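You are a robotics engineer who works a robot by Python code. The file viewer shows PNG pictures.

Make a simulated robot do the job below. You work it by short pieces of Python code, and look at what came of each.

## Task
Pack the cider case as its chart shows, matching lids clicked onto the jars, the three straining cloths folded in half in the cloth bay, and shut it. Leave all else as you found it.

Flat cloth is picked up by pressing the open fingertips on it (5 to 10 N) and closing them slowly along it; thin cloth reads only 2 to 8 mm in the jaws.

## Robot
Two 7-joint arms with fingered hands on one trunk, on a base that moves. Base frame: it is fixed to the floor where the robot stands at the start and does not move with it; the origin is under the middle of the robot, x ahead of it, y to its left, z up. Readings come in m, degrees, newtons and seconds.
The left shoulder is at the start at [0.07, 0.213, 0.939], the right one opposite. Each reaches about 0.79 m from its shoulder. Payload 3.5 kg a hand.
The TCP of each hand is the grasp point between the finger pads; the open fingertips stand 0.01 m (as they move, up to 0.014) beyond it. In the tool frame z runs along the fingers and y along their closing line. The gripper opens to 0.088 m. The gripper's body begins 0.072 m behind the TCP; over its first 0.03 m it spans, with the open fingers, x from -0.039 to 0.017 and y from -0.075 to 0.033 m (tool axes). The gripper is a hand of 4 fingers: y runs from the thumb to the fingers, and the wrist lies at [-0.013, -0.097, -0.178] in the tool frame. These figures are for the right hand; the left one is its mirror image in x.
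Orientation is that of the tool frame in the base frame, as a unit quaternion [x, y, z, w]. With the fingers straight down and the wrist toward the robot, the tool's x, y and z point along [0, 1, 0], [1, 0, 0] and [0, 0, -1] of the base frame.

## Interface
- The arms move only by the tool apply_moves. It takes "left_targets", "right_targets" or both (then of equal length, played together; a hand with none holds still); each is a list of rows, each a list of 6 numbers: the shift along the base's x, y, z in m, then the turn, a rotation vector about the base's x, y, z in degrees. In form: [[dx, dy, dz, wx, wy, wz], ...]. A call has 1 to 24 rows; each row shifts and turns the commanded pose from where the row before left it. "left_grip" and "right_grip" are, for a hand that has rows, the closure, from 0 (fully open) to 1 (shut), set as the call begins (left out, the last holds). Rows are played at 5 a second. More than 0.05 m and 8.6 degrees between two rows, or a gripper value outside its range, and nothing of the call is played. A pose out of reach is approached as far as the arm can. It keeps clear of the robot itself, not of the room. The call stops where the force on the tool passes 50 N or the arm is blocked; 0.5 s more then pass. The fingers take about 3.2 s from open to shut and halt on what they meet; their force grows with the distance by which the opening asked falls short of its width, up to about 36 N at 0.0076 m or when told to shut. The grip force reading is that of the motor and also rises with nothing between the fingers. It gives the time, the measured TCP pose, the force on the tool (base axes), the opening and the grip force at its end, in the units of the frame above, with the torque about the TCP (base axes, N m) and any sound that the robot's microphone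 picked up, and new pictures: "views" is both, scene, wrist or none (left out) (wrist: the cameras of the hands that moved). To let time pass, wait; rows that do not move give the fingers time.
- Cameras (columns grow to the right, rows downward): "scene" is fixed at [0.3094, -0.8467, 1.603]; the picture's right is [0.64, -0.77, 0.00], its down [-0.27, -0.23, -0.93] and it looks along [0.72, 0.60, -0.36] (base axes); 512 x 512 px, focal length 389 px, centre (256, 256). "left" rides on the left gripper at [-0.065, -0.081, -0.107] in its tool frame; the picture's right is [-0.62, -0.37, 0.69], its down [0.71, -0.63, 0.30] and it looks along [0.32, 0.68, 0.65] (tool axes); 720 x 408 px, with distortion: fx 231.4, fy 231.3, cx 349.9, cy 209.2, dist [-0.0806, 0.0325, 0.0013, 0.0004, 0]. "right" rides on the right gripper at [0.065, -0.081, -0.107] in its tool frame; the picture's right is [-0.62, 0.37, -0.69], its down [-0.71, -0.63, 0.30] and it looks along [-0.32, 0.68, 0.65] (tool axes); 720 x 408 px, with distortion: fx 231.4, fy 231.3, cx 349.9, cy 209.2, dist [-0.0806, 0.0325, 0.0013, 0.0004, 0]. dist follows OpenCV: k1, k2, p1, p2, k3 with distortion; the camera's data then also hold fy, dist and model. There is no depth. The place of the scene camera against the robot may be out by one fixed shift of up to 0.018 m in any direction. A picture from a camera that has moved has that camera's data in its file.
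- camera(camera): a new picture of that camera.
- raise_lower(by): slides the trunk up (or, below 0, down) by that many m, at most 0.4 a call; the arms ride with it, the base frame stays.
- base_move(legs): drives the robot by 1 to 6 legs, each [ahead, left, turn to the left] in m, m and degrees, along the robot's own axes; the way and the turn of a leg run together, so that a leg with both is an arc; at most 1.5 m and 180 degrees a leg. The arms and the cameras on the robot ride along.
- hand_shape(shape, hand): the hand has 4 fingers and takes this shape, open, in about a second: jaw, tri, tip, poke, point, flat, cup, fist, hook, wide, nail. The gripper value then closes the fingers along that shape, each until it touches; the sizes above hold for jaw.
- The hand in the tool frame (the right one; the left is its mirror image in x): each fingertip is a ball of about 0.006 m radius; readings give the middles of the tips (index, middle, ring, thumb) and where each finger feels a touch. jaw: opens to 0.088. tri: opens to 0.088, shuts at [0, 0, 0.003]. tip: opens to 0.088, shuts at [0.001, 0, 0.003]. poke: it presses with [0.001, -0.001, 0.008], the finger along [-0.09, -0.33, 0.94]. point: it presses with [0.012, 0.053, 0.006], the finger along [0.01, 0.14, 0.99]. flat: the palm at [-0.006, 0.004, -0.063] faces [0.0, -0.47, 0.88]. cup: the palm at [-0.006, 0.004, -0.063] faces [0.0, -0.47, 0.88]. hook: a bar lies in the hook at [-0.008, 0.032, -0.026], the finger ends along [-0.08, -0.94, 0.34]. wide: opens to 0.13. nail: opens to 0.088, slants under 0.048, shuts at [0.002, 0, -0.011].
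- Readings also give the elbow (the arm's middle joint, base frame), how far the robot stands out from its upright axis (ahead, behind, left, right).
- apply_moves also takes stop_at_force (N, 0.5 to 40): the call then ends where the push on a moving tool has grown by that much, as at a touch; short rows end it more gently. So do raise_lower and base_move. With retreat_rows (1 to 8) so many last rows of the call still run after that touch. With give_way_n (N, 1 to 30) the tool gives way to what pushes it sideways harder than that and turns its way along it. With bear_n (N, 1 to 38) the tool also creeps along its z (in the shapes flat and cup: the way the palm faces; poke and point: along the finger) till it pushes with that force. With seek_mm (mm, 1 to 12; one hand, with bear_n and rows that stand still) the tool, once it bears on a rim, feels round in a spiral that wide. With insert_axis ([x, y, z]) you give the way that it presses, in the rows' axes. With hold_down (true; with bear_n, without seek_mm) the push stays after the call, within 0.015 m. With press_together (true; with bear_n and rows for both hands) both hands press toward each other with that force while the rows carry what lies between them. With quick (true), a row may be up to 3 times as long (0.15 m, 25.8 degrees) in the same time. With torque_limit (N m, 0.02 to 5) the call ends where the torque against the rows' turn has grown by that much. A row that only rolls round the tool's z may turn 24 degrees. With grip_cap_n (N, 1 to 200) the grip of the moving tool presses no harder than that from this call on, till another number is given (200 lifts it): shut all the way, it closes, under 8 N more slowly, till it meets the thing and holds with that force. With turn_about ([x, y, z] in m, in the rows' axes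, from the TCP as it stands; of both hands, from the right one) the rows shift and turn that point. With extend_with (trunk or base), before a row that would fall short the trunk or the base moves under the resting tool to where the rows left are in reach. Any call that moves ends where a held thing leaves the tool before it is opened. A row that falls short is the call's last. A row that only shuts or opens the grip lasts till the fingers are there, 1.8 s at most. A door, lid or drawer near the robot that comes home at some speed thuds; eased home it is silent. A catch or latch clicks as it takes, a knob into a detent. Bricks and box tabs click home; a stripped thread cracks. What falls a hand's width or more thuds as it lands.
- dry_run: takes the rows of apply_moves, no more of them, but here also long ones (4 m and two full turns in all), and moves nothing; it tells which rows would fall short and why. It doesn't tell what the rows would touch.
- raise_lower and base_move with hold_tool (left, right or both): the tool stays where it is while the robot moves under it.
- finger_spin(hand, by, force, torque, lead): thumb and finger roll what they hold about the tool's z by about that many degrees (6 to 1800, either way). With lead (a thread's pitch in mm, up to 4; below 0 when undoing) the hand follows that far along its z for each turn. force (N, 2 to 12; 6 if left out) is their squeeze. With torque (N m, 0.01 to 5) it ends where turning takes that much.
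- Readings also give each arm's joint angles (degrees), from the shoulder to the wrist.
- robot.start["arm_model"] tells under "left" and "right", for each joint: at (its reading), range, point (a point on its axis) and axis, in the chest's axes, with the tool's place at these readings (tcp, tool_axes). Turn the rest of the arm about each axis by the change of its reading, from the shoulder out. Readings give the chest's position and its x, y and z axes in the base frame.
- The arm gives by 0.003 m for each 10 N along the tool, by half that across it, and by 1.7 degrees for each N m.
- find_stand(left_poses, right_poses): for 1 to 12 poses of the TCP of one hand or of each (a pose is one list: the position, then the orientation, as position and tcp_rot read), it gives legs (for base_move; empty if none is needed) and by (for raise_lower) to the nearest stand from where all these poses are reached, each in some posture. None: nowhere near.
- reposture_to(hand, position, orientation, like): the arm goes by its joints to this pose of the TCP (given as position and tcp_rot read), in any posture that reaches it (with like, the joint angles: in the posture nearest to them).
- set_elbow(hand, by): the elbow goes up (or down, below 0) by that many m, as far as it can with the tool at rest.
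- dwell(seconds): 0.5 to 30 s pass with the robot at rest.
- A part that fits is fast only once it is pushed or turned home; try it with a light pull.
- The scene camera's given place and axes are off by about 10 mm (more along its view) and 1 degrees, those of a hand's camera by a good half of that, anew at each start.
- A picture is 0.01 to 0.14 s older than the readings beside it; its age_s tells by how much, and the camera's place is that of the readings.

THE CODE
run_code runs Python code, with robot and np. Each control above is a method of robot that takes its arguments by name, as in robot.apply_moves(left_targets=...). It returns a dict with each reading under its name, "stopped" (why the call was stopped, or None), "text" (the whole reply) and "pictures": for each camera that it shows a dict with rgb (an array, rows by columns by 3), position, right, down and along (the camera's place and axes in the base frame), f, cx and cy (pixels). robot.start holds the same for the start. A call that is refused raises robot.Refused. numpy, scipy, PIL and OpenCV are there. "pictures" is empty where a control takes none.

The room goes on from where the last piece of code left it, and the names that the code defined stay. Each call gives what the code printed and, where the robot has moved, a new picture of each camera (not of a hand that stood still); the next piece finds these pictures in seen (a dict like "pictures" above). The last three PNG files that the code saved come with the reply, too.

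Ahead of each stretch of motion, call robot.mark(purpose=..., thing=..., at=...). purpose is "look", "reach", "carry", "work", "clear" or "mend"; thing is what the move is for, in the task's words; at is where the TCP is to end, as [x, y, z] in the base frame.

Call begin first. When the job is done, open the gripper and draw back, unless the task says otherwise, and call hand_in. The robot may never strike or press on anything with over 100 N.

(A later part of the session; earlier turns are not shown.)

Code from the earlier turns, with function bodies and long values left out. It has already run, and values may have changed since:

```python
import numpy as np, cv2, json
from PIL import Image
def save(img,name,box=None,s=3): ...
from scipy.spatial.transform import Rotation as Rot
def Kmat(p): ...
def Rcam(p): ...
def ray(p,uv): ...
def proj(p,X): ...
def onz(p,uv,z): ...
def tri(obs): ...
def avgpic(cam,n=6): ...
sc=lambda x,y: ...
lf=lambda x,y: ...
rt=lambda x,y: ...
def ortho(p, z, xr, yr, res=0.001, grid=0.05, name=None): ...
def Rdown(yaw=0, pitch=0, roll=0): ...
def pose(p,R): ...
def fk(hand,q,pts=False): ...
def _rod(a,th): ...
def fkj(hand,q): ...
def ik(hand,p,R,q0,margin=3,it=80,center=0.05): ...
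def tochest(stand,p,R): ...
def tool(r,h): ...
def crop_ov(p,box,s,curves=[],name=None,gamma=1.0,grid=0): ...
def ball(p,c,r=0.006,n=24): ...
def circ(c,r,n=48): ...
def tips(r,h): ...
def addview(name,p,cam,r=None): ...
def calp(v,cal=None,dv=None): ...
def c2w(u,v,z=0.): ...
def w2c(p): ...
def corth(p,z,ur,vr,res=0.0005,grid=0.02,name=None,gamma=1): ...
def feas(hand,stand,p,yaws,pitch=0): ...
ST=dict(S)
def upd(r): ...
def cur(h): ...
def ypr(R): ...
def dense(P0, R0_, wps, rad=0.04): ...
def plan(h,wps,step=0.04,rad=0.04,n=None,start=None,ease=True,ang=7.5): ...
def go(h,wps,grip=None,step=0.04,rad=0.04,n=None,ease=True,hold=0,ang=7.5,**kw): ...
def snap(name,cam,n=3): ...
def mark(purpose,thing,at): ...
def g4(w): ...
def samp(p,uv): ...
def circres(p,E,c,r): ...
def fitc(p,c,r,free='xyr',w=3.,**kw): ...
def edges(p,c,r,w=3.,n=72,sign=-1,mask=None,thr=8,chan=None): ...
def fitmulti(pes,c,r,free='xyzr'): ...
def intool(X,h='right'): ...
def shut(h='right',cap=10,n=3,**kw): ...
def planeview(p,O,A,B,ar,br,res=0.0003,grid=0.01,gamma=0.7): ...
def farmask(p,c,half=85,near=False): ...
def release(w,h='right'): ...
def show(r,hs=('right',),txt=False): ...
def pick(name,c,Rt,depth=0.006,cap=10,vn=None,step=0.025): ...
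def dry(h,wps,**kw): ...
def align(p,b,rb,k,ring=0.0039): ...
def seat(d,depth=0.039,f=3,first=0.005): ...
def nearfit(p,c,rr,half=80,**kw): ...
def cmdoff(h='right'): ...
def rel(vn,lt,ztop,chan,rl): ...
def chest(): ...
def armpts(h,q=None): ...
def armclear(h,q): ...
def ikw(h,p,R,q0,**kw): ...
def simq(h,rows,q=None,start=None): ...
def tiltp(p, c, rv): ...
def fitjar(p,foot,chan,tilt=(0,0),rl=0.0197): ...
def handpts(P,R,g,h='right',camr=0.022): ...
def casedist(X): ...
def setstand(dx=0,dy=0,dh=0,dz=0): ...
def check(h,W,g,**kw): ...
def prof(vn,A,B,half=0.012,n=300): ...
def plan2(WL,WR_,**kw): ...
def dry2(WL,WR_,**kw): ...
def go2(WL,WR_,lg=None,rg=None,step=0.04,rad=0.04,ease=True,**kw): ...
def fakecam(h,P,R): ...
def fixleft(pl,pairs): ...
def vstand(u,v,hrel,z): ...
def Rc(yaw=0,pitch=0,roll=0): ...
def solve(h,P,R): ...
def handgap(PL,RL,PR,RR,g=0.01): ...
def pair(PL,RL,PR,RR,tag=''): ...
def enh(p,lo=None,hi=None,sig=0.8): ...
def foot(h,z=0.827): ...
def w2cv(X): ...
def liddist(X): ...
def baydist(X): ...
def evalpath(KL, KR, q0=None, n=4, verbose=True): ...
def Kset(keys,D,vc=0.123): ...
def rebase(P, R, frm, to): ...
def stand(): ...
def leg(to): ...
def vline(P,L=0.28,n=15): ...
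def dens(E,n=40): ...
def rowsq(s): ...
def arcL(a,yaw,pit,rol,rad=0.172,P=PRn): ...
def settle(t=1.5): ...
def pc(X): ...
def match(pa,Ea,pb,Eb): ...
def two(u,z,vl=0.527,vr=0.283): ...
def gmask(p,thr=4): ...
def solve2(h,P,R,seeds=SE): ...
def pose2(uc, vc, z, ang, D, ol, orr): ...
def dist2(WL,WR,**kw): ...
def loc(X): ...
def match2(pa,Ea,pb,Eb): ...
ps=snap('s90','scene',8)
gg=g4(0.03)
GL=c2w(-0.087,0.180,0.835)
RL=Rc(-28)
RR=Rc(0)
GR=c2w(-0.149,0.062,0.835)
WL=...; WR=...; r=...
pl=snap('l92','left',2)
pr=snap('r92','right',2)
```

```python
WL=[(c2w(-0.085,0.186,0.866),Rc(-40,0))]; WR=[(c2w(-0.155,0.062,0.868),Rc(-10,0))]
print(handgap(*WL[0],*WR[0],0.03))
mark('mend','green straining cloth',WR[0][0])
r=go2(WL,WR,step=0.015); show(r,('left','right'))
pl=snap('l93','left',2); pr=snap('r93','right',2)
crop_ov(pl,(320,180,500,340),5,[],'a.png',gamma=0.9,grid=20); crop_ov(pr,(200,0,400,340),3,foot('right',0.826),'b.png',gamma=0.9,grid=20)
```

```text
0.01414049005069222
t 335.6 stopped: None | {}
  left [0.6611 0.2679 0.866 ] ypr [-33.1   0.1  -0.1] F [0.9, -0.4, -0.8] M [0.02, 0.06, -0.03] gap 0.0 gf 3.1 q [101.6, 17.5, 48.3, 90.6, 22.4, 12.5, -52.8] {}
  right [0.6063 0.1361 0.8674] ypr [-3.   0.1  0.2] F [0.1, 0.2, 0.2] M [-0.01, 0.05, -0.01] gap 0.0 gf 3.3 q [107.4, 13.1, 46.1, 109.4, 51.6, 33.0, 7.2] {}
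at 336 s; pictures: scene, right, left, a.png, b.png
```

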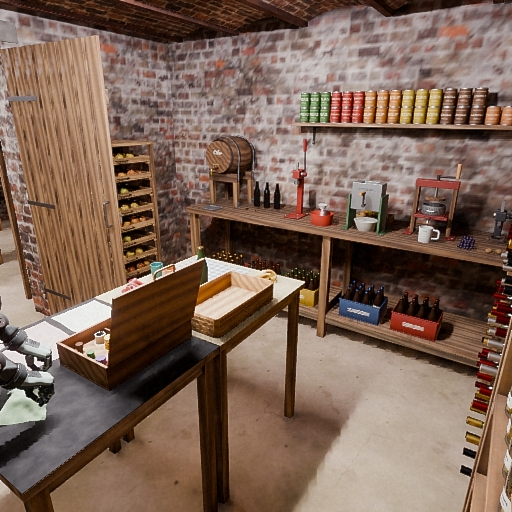

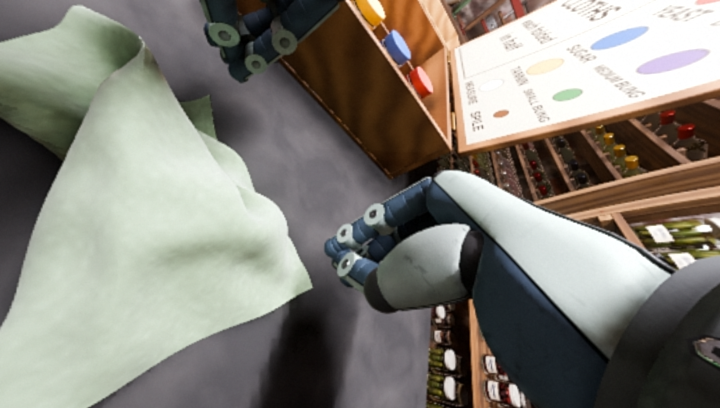

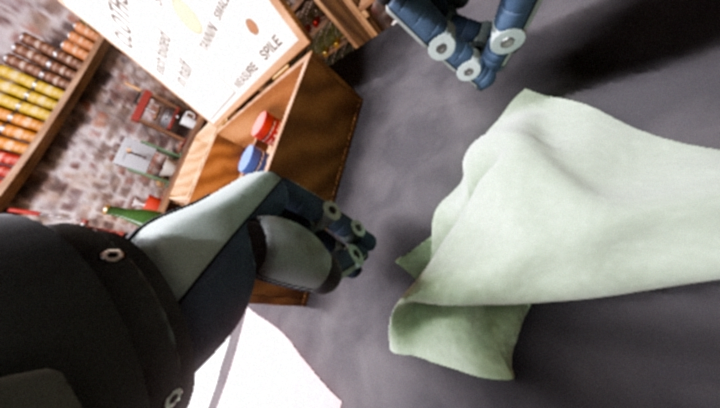

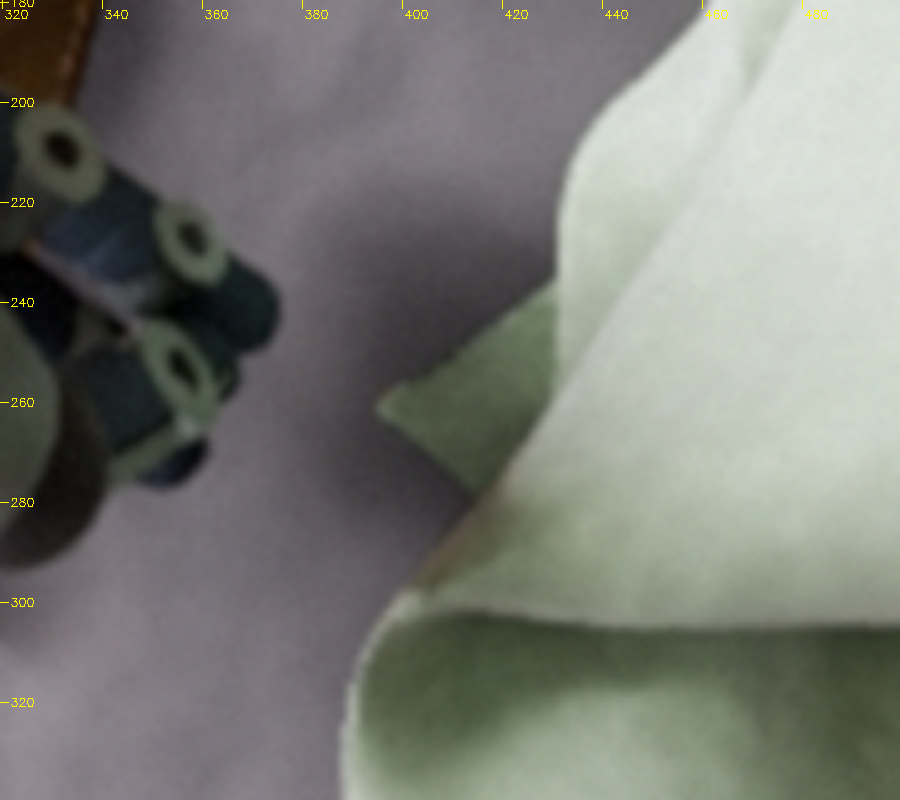

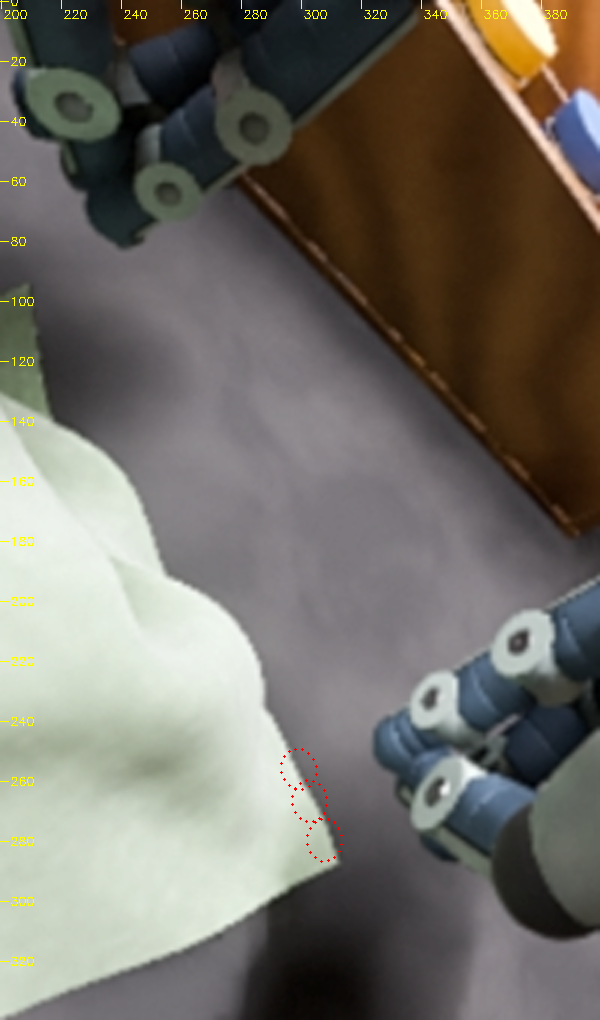

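```python
pr=snap('r93','right',4)
C_=w2c(onz(pr,(312.5,288),0.826)); S_=w2c(onz(pr,(290,237),0.828)); L_=w2c(onz(pr,(255,316),0.826)); print(C_,S_,L_)
es=(S_-C_)[:2]; es/=np.linalg.norm(es); el=(L_-C_)[:2]; el/=np.linalg.norm(el); print(es,el,np.degrees(np.arctan2(es[1],es[0])))
a=corth(pr,0.826,(-0.22,-0.08),(0.02,0.16),0.00025,0.02,'a.png',gamma=2.0)
a=corth(enh(pr),0.826,(-0.22,-0.08),(0.02,0.16),0.00025,0.02,'b.png')
```

```text
[-0.1666  0.049   0.826 ] [-0.1439  0.0831  0.828 ] [-0.1991  0.0798  0.826 ]
[0.5548 0.832 ] [-0.7257  0.688 ] 56.30009136312428
at 336 s; pictures: a.png, b.png
```

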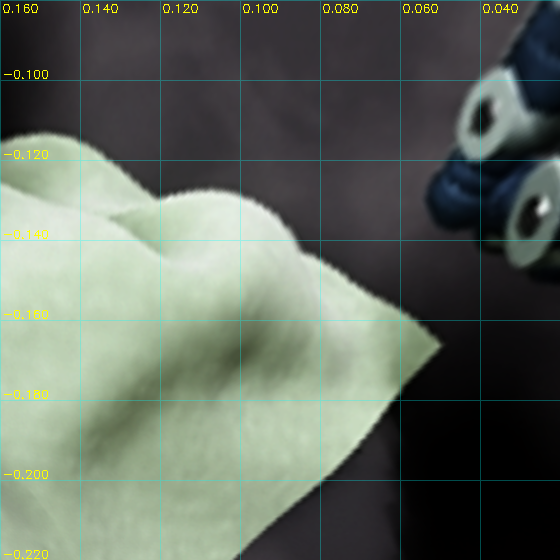

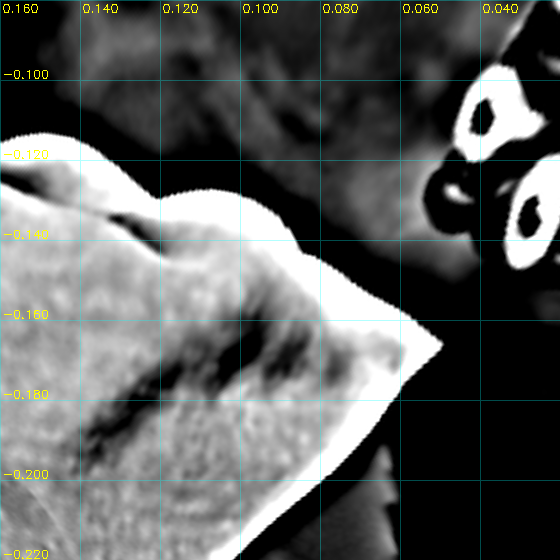

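```python
gg=g4(0.03)
GR=c2w(-0.1692,0.0615,0.835); RR=Rc(56)
WL=[(c2w(-0.10,0.26,0.93),Rc(-25,5,-25)),(c2w(-0.11,0.33,0.99),Rc(-5,5,-70))]; WR=[(GR+[0,0,0.03],Rc(45)),(GR+[0,0,0.008],RR)]
print(np.round(evalpath([cur('left')]+WL,[cur('right')]+WR),3))
if dry2(WL,WR,step=0.035,rad=0.02):
    mark('mend','green straining cloth',GR)
    r=go2(WL,WR,lg=g4(0.05),rg=gg,step=0.035,rad=0.02); show(r,('left','right'))
    r=go('right',[(GR-[0,0,0.001],RR)],grip=gg,step=0.01)
    r=upd(robot.apply_moves(right_targets=[[0.]*6]*3,right_grip=gg,bear_n=7)); show(r)
    pr=snap('r94','right',2); crop_ov(pr,(220,160,420,340),4,[],'a.png',gamma=0.9,grid=20)
```

```text
0 [101, 17, 48, 90, 22, 12, -53] [107, 13, 46, 109, 51, 33, 7] [0.0, 40.378, 0.283, 0.159, 0.031, 0.0, 32.771, 0.235, 0.117, 0.106, 0.015]
1 [105, 45, 50, 104, 12, 4, -47] [111, 29, 33, 108, 6, 9, -70] [0.0, 40.069, 0.401, 0.253, 0.064, 0.0, 35.888, 0.208, 0.13, 0.113, 0.149]
2 [88, 68, 56, 104, -19, -15, -29] [107, 27, 31, 102, 1, 0, -80] [0.0, 40.214, 0.507, 0.345, 0.142, 0.0, 42.096, 0.196, 0.136, 0.114, 0.233]
[ 0.    39.316  0.283  0.159  0.031  0.    31.702  0.196  0.115  0.106  0.015]
t 339.1 stopped: None | {}
  left [0.618  0.4059 0.9895] ypr [  2.1   5.1 -70.1] F [4.2, -0.3, -0.8] M [-0.05, 0.07, -0.43] gap 0.0517 gf 0.0 q [89.1, 68.3, 55.1, 104.5, -19.5, -14.1, -29.0] {}
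  right [0.5913 0.1339 0.8433] ypr [62.9 -0.2 -0.3] F [-0.4, -0.2, 0.2] M [0.02, -0.02, -0.02] gap 0.0295 gf 0.0 q [107.1, 27.7, 31.0, 102.7, 1.3, 1.2, -80.6] {}
t 340.9 stopped: None | {}
  right [0.5921 0.1345 0.8334] ypr [63.   0.4  0.1] F [-1.4, 1.0, 6.5] M [0.13, -0.07, 0.02] gap 0.03 gf 0.0 q [105.1, 27.5, 30.9, 100.9, -0.2, 0.7, -81.4] {'right_mean force': [-1.01, 0.58, 4.66]}
at 341 s; pictures: scene, right, left, a.png
```

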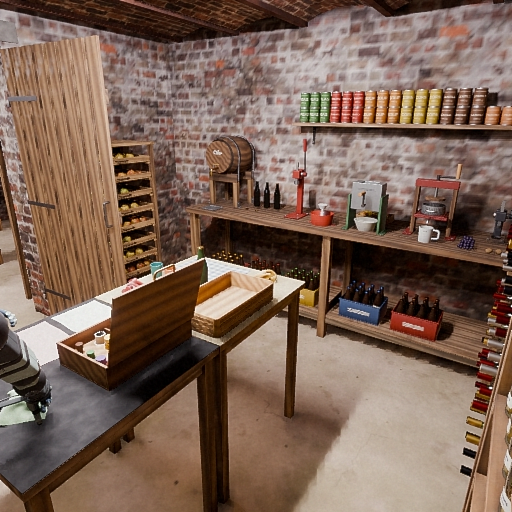

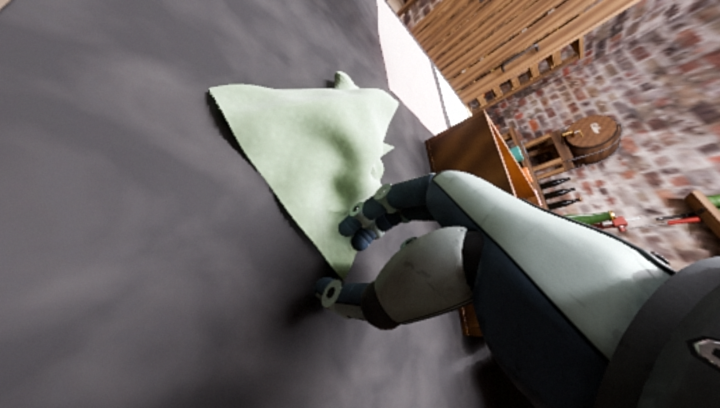

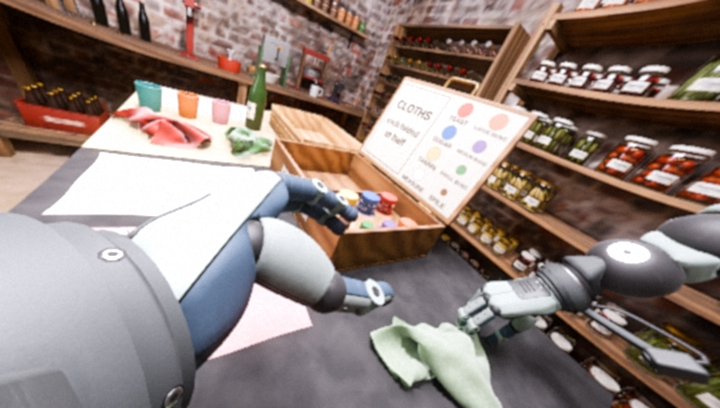

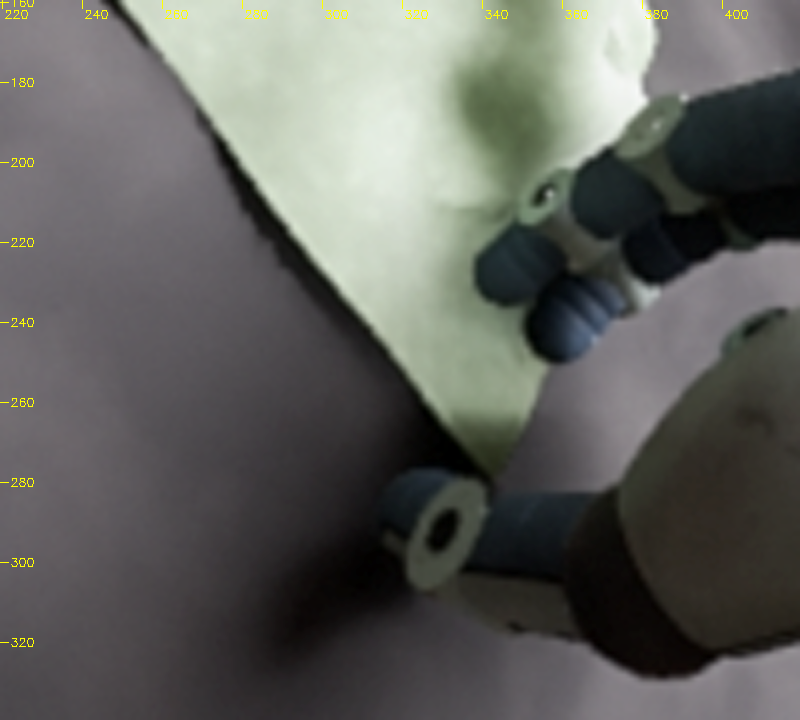

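```python
r=upd(robot.apply_moves(right_targets=[[0.]*6]*4,right_grip=1.0,bear_n=7,grip_cap_n=25)); show(r)
r=go('right',[(GR+[0,0,0.05],Rc(50,5))],step=0.02); show(r)
pr=snap('r95','right',2); crop_ov(pr,(220,160,420,340),4,[],'a.png',gamma=0.9,grid=20)
```

```text
t 343.8 stopped: None | {}
  right [0.5925 0.1346 0.8314] ypr [62.9  0.5 -0. ] F [-0.1, 0.7, 6.6] M [0.06, -0.01, -0.02] gap 0.0 gf 24.2 q [104.7, 27.5, 30.8, 100.8, -0.5, 0.9, -81.5] {'right_mean force': [0.09, 1.1, 5.17]}
t 345.1 stopped: None | {}
  right [0.5909 0.1323 0.8817] ypr [56.6  4.6  0.2] F [-0.4, 0.3, 0.4] M [-0.04, -0.01, -0.03] gap 0.0 gf 2.6 q [112.5, 32.9, 31.0, 110.1, 0.5, 6.3, -76.9] {}
at 345 s; pictures: scene, right, a.png
```

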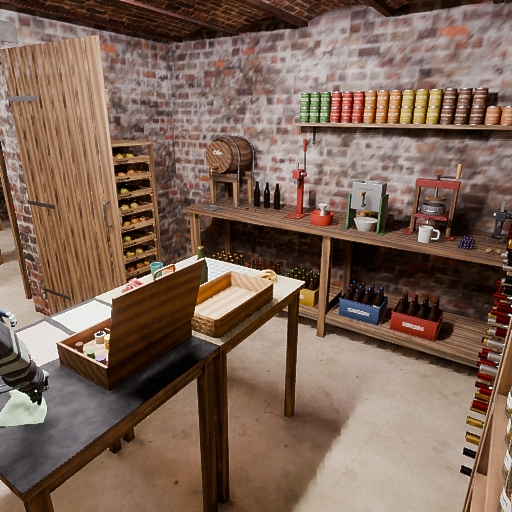

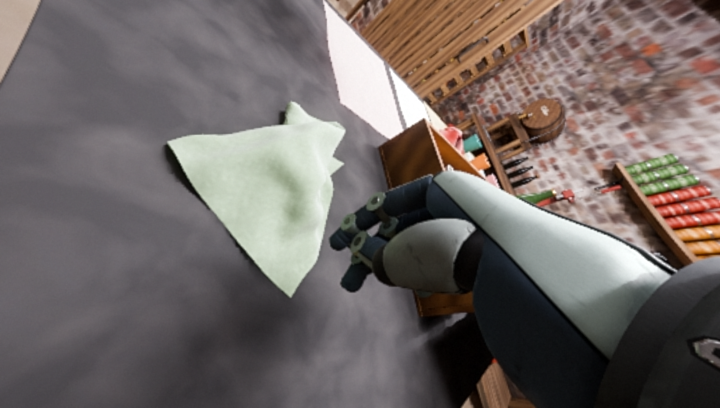

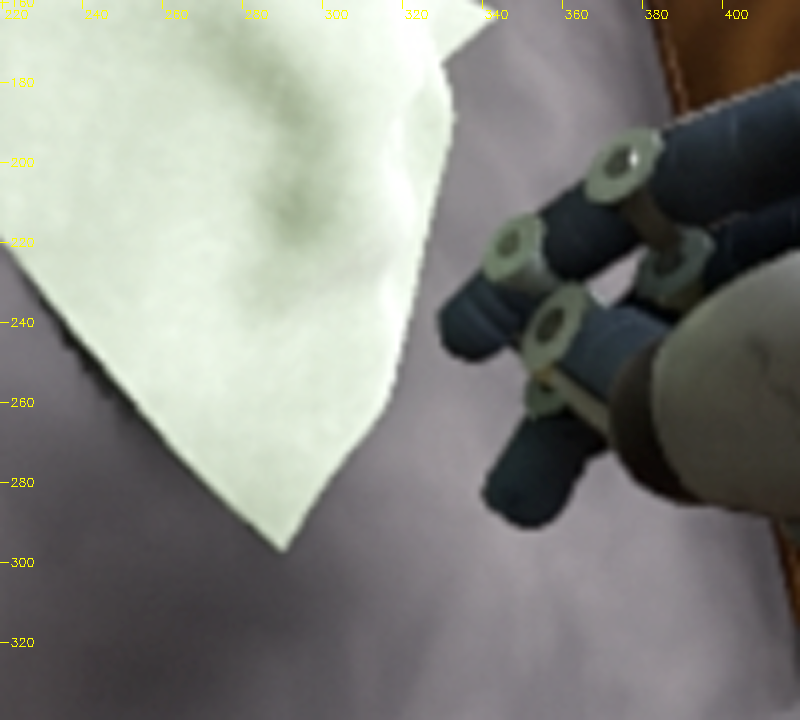

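```python
pr=snap('r95','right',4)
C_=w2c(onz(pr,(290.5,297.5),0.826)); S_=w2c(onz(pr,(316,260),0.827)); L_=w2c(onz(pr,(250,259),0.827)); print(C_,S_,L_)
es=(S_-C_)[:2]; es/=np.linalg.norm(es); el=(L_-C_)[:2]; el/=np.linalg.norm(el); print(es,el,np.degrees(np.arctan2(-el[1],-el[0])))
a=corth(pr,0.826,(-0.28,-0.08),(0.0,0.26),0.0004,0.02,'a.png',gamma=2.0)
print(tips(ST,'right')-cur('right')[0],ST['right_fingertips'])
for yw in (-30,-40,-50):
    th=C_[:2]+0.036*el+0.007*es; f=np.array([np.cos(np.radians(yw)),np.sin(np.radians(yw))]); g=th+0.0235*f
    G=c2w(*g,0.835); print(yw,np.round(g,4),np.round(th+0.047*f-C_[:2],3),dry('right',[(G+[0,0,0.03],Rc(yw)),(G,None)]))
```

```text
[-0.1735  0.0423  0.826 ] [-0.1462  0.0698  0.827 ] [-0.2038  0.0704  0.827 ]
[0.7037 0.7105] [-0.7328  0.6804] -42.878736141392
[[-0.0025  0.0114 -0.0027]
 [ 0.0014 -0.0149  0.0041]
 [ 0.0143 -0.0178  0.0557]
 [ 0.0065  0.0122  0.0049]] [[0.0083, 0.0079, 0.0034], [-0.0094, -0.0113, -0.0051], [-0.0216, -0.0025, -0.0562], [0.0013, 0.0141, -0.0038]]
-30 [-0.1746  0.06  ] [0.019 0.006] True
-40 [-0.1769  0.0566] [ 0.015 -0.001] True
-50 [-0.1798  0.0537] [ 0.009 -0.007] True
at 345 s; pictures: scene, a.png
```

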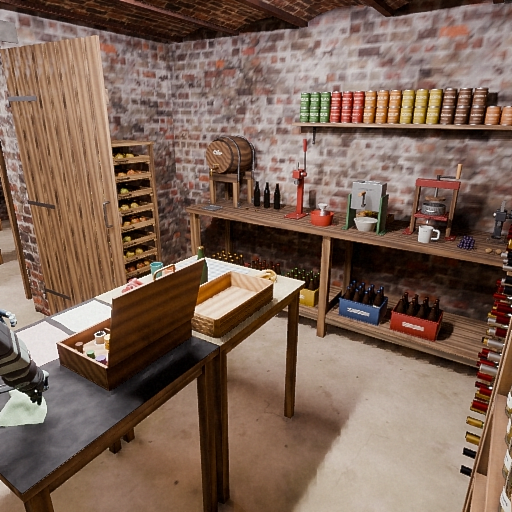

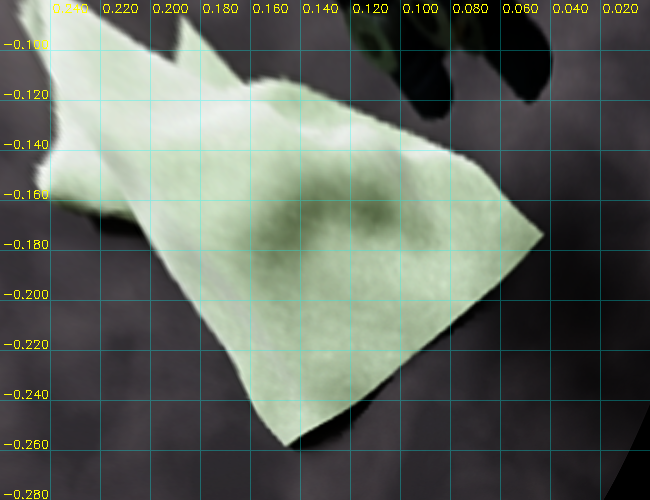

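```python
def lever(h,base):
    F=np.array(ST[h+'_ft_force'])-base[0]; M=np.array(ST[h+'_moment'])-base[1]; P_,R_=cur(h); y=R_[:,1]; x=R_[:,0]
    # torque about tool x from the upward push at tool y; take off the part from side drag at the tips (0.01 below the TCP)
    M=M-np.cross(R_[:,2]*0.009,F); Fz=-F@R_[:,2]
    return Fz,-(M@x)/max(Fz,1.0)
def fbase(h): return np.array(ST[h+'_ft_force']),np.array(ST[h+'_moment'])
def pitchrow(h,deg):
    # deg>0: fingers lean forward (thumb goes down)
    P_,R_=cur(h); x=R_[:,0]; return [0,0,0]+list(-x*deg)
print(np.round(Rot.from_matrix(Rc(-43,2)@Rc(-43,0).T).as_rotvec(degrees=True),2),np.round(-Rc(-43)[:,0]*2,2))
gg=g4(0.032); yw=-42
th=C_[:2]+0.035*el+0.008*es; f=np.array([np.cos(np.radians(yw)),np.sin(np.radians(yw))]); GR=c2w(*(th+0.022*f),0.835); RR=Rc(yw)
mark('mend','green straining cloth',GR)
r=go('right',[(GR+[0,0,0.028],Rc(yw+8)),(GR+[0,0,0.002],RR)],grip=gg,step=0.02,rad=0.012); show(r); bR=fbase('right'); print(ST['right_fingertips'])
r=upd(robot.apply_moves(right_targets=[[0.]*6]*4,right_grip=gg,bear_n=8)); show(r); print(lever('right',bR))
pr=snap('r96','right',2); crop_ov(pr,(220,160,420,340),4,[],'a.png',gamma=0.9,grid=20)
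```

```text
[-1.18 -1.62  0.  ] [-1.18 -1.62 -0.  ]
t 348.4 stopped: None | {}
  right [0.5836 0.1289 0.8374] ypr [-35.1   0.   -0.2] F [-0.4, 0.3, 0.5] M [-0.02, 0.0, 0.01] gap 0.0307 gf 0.0 q [102.8, -3.7, 43.5, 100.5, 69.9, 19.5, 51.6] {}
[[0.0076, 0.0214, 0.0039], [-0.0074, 0.0229, 0.0025], [-0.0211, -0.0063, -0.0449], [0.0, -0.0232, 0.0032]]
t 349.4 stopped: None | {}
  right [0.5836 0.1292 0.8321] ypr [-35.   -0.1  -0.1] F [-0.7, 0.2, 8.3] M [0.13, 0.17, 0.02] gap 0.0314 gf 0.0 q [101.9, -3.8, 43.0, 99.6, 69.3, 20.0, 51.1] {'right_mean force': [-0.57, 0.29, 3.39]}
(np.float64(7.799359936973488), np.float64(-0.028656355591038053))
at 349 s; pictures: scene, right, a.png
```

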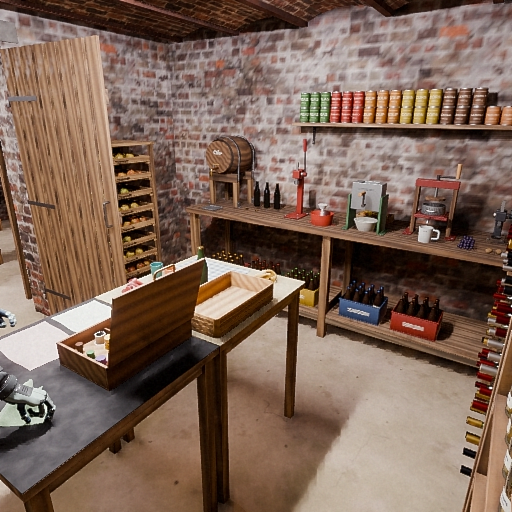

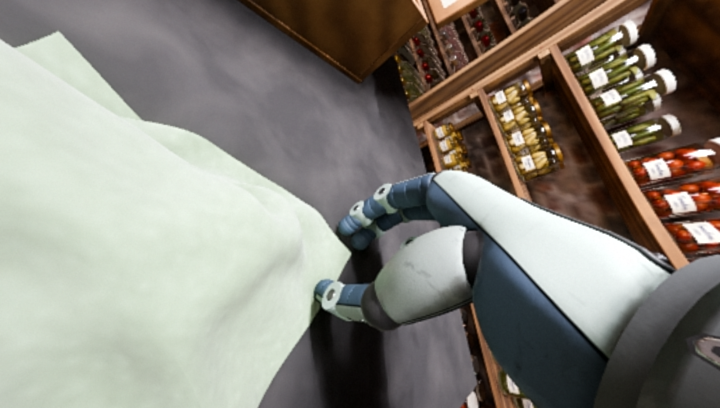

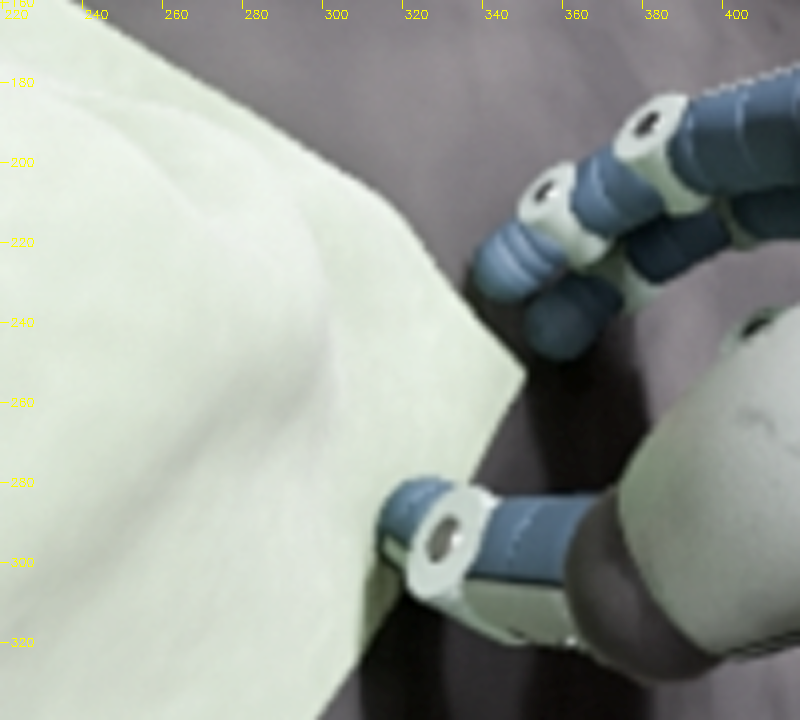

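```python
def balance(h,base,g,n=8,tol=0.009,maxit=3,k=90):
    for it in range(maxit):
        Fz,lv=lever(h,base); print(h,'F %.1f lever %.3f'%(Fz,lv))
        if abs(lv)<tol: return True
        d=float(np.clip(lv*k,-2.5,2.5))
        r=upd(robot.apply_moves(**{h+'_targets':[pitchrow(h,d),[0.]*6,[0.]*6],h+'_grip':g},bear_n=n))
    Fz,lv=lever(h,base); print(h,'F %.1f lever %.3f'%(Fz,lv)); return abs(lv)<tol
ok=balance('right',bR,gg,maxit=2); show(ST)
```

```text
right F 7.8 lever -0.029
right F 5.1 lever 0.025
right F 6.9 lever -0.026
t 351.2 stopped: None | {'right hand out of reach, approached as far as the arm can': 'row 9 (row 9: joint 4 at its end (1 is at the shoulder); short by 0.01 m and 0.0 degrees)', 'heard': 'snap'}
  right [0.5844 0.1292 0.832 ] ypr [-35.2  -0.2  -0.4] F [0.0, 0.5, 7.4] M [0.1, 0.13, -0.01] gap 0.0328 gf 0.1 q [102.0, -3.9, 43.0, 99.1, 69.2, 19.3, 50.8] {'right_mean force': [-0.28, 0.27, 7.5], 'right_touch': [[0.01, 0.0228, 0.0101], None, None, None]}
at 351 s; pictures: scene
```

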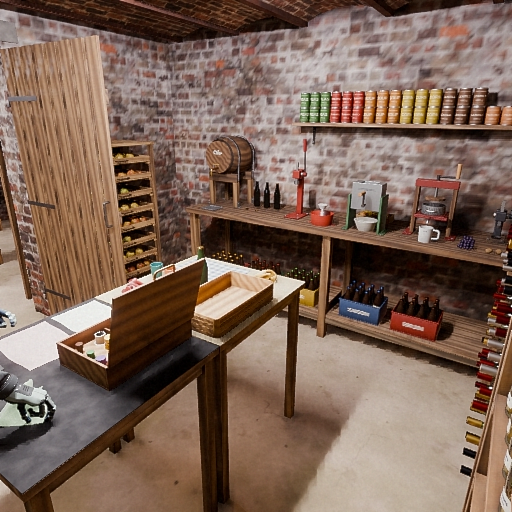

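```python
r=upd(robot.apply_moves(right_targets=[pitchrow('right',-1.1),[0.]*6,[0.]*6],right_grip=gg,bear_n=8)); show(r); print(lever('right',bR))
r=upd(robot.apply_moves(right_targets=[[0.]*6]*4,right_grip=1.0,bear_n=8,grip_cap_n=25)); show(r); print(ST['right_fingertips'])
pr=snap('r97','right',2); crop_ov(pr,(220,160,420,340),4,[],'a.png',gamma=0.9,grid=20)
```

```text
t 352.3 stopped: None | {}
  right [0.5847 0.129  0.8318] ypr [-35.3  -1.1  -0.1] F [-0.6, -0.5, 9.2] M [0.04, -0.05, -0.01] gap 0.0325 gf 0.0 q [102.2, -3.1, 43.1, 99.3, 68.4, 19.2, 50.0] {'right_mean force': [-0.13, -0.06, 8.24], 'right_touch': [[0.0104, 0.0218, 0.0103], [-0.0112, 0.021, 0.01], None, None]}
(np.float64(8.702902991452136), np.float64(0.0005561843366203773))
t 355.2 stopped: None | {}
  right [0.5828 0.1296 0.8312] ypr [-35.2  -1.4  -0.2] F [-3.4, 1.2, 8.6] M [0.08, 0.12, 0.02] gap 0.0 gf 24.6 q [102.2, -2.9, 43.1, 99.4, 68.0, 19.0, 49.7] {'right_mean force': [-3.31, 1.11, 7.72]}
[[0.0067, -0.0031, 0.0022], [-0.008, -0.0042, 0.0023], [-0.0217, -0.0054, -0.0538], [0.0001, -0.0127, 0.0018]]
at 355 s; pictures: scene, right, a.png
```

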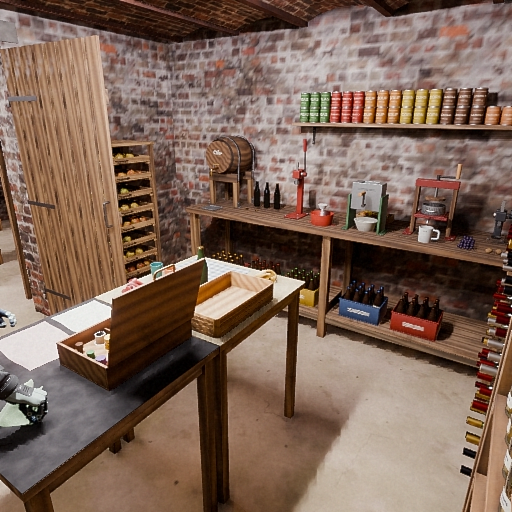

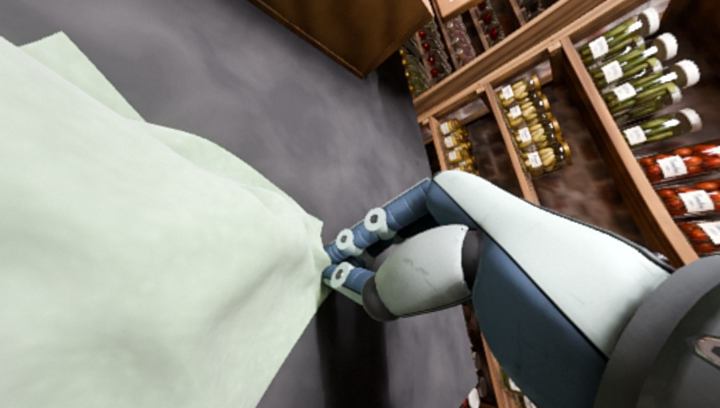

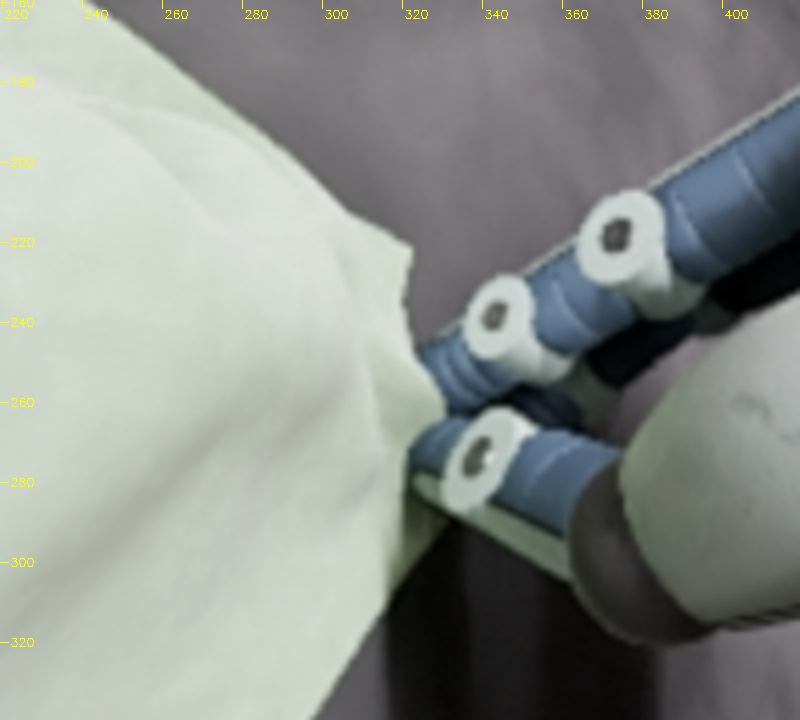

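```python
W=[(GR+[0,0,0.04],Rc(-35,0)),(c2w(-0.14,0.05,1.02),Rc(-15,15))]
assert dry('right',W,step=0.025)
mark('mend','green straining cloth',W[-1][0])
r=go('right',W,step=0.025); show(r); print(ST['right_fingertips']); settle(1.0)
pl=snap('l98','left',2); pr=snap('r98','right',2); ps=snap('s98','scene',3)
crop_ov(pl,(360,140,620,408),3.6,[],'a.png',gamma=0.9,grid=20); crop_ov(ps,(0,320,90,440),8,[],'b.png',gamma=0.9,grid=10)
```

```text
t 358.2 stopped: None | {}
  right [0.6224 0.1248 1.0161] ypr [-7.9 15.1 -0. ] F [-0.1, 0.3, -0.1] M [-0.03, 0.02, -0.03] gap 0.0 gf 25.4 q [130.8, 9.1, 47.6, 122.3, 64.3, 29.1, 27.9] {}
[[0.0074, -0.0027, 0.0021], [-0.0089, -0.0036, 0.003], [-0.0205, -0.0041, -0.0544], [0.0007, -0.0118, 0.002]]
at 360 s; pictures: scene, right, a.png, b.png
```

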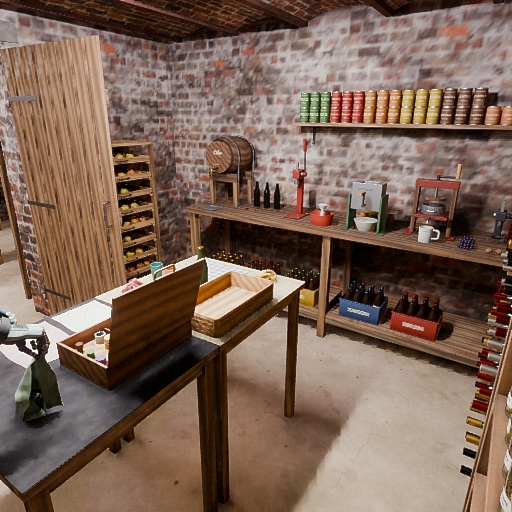

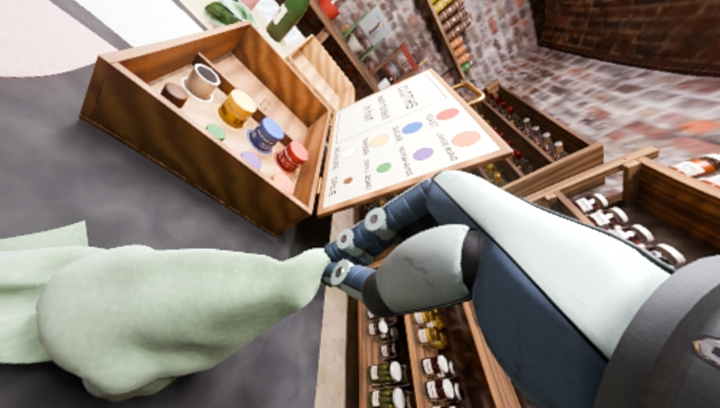

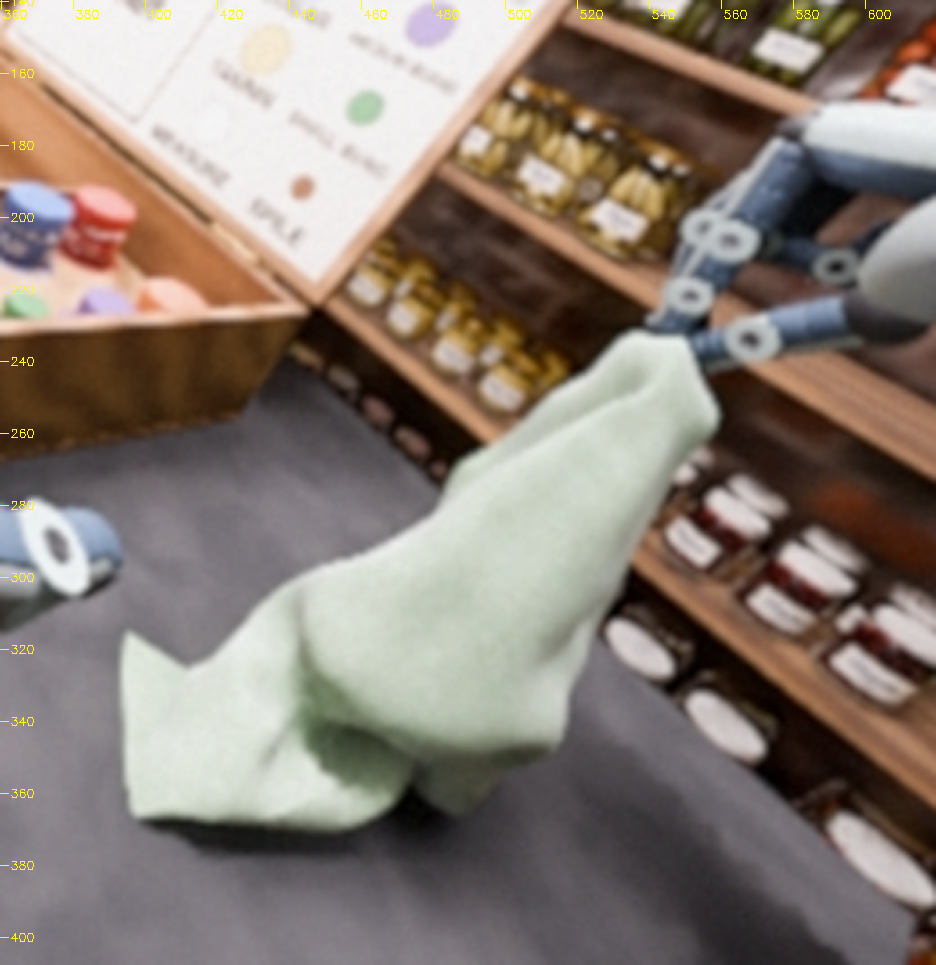

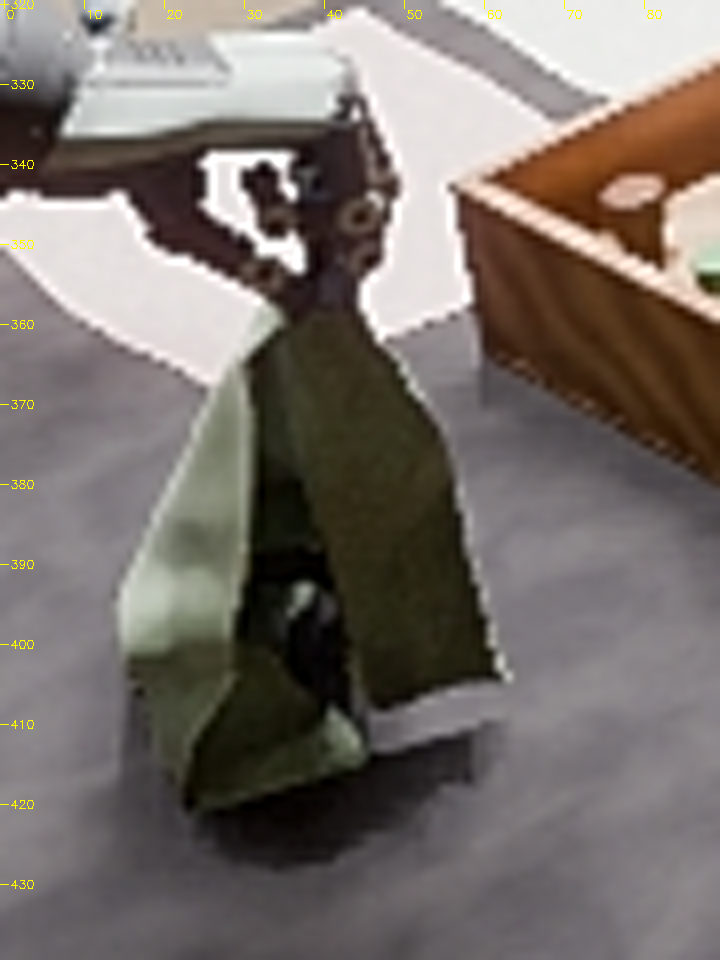

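```python
X,res=tri([(pl,(395,316)),(pr,(85,221))]); print('P',pc(X),res)
for nm,uv in (('B?',(45,408)),('sil',(62,404)),('bend',(23,421)),('A?',(45,414))):
    print(nm,[pc(onz(ps,uv,z)).tolist() for z in (0.828,0.85,0.87)])
a=corth(pl,0.828,(-0.26,-0.04),(0.0,0.26),0.0005,0.02,gamma=1.6); b=corth(pr,0.828,(-0.26,-0.04),(0.0,0.26),0.0005,0.02,gamma=1.6)
Image.fromarray(np.hstack([np.array(a),np.array(b)])).save('a.png')
```

```text
P [-0.092  0.18   0.825] [[0.3, 0.9], [1.3, -1.1]]
B? [[-0.145, 0.09, 0.828], [-0.158, 0.062, 0.85], [-0.169, 0.037, 0.87]]
sil [[-0.11, 0.065, 0.828], [-0.123, 0.038, 0.85], [-0.135, 0.014, 0.87]]
bend [[-0.205, 0.091, 0.828], [-0.215, 0.064, 0.85], [-0.225, 0.039, 0.87]]
A? [[-0.159, 0.067, 0.828], [-0.17, 0.04, 0.85], [-0.181, 0.016, 0.87]]
at 360 s; pictures: a.png
```

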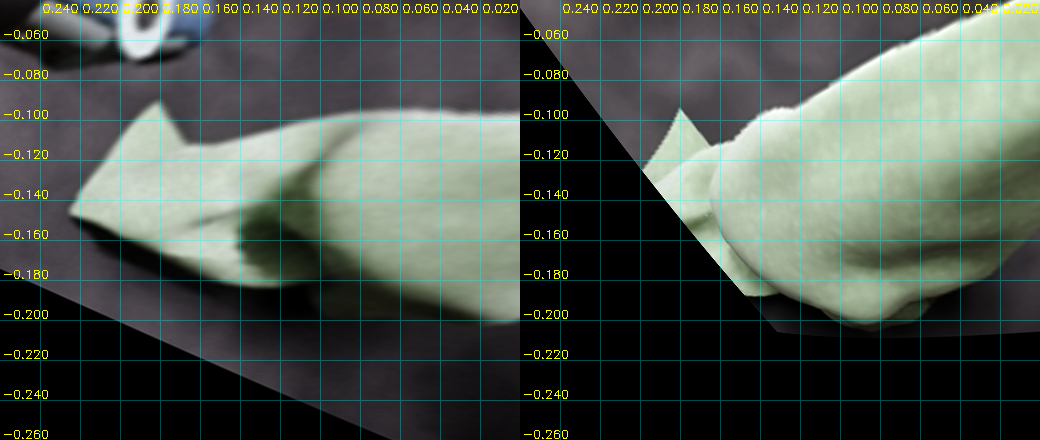

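```python
W=[(c2w(-0.125,0.10,1.13),Rc(0,28)),(c2w(-0.12,0.14,1.23),Rc(15,42))]
assert dry('right',W,step=0.03)
mark('mend','green straining cloth',W[-1][0])
r=go('right',W,step=0.03); show(r); settle(2.4)
pl=snap('l99','left',1); settle(2.4); pl=snap('l99','left',2); pr=snap('r99','right',2); ps=snap('s99','scene',3)
crop_ov(pl,(360,0,660,408),2.6,[],'a.png',gamma=0.9,grid=20); crop_ov(ps,(0,250,90,400),7,[],'b.png',gamma=0.7,grid=10)
```

```text
t 361.9 stopped: None | {}
  right [0.6315 0.2173 1.2311] ypr [22.  42.1 -0.2] F [-0.4, -0.1, -0.1] M [0.0, 0.02, -0.02] gap 0.0 gf 24.7 q [147.5, 25.4, 59.4, 125.1, 42.0, 37.8, -12.4] {}
at 364 s; pictures: scene, right, a.png, b.png
```

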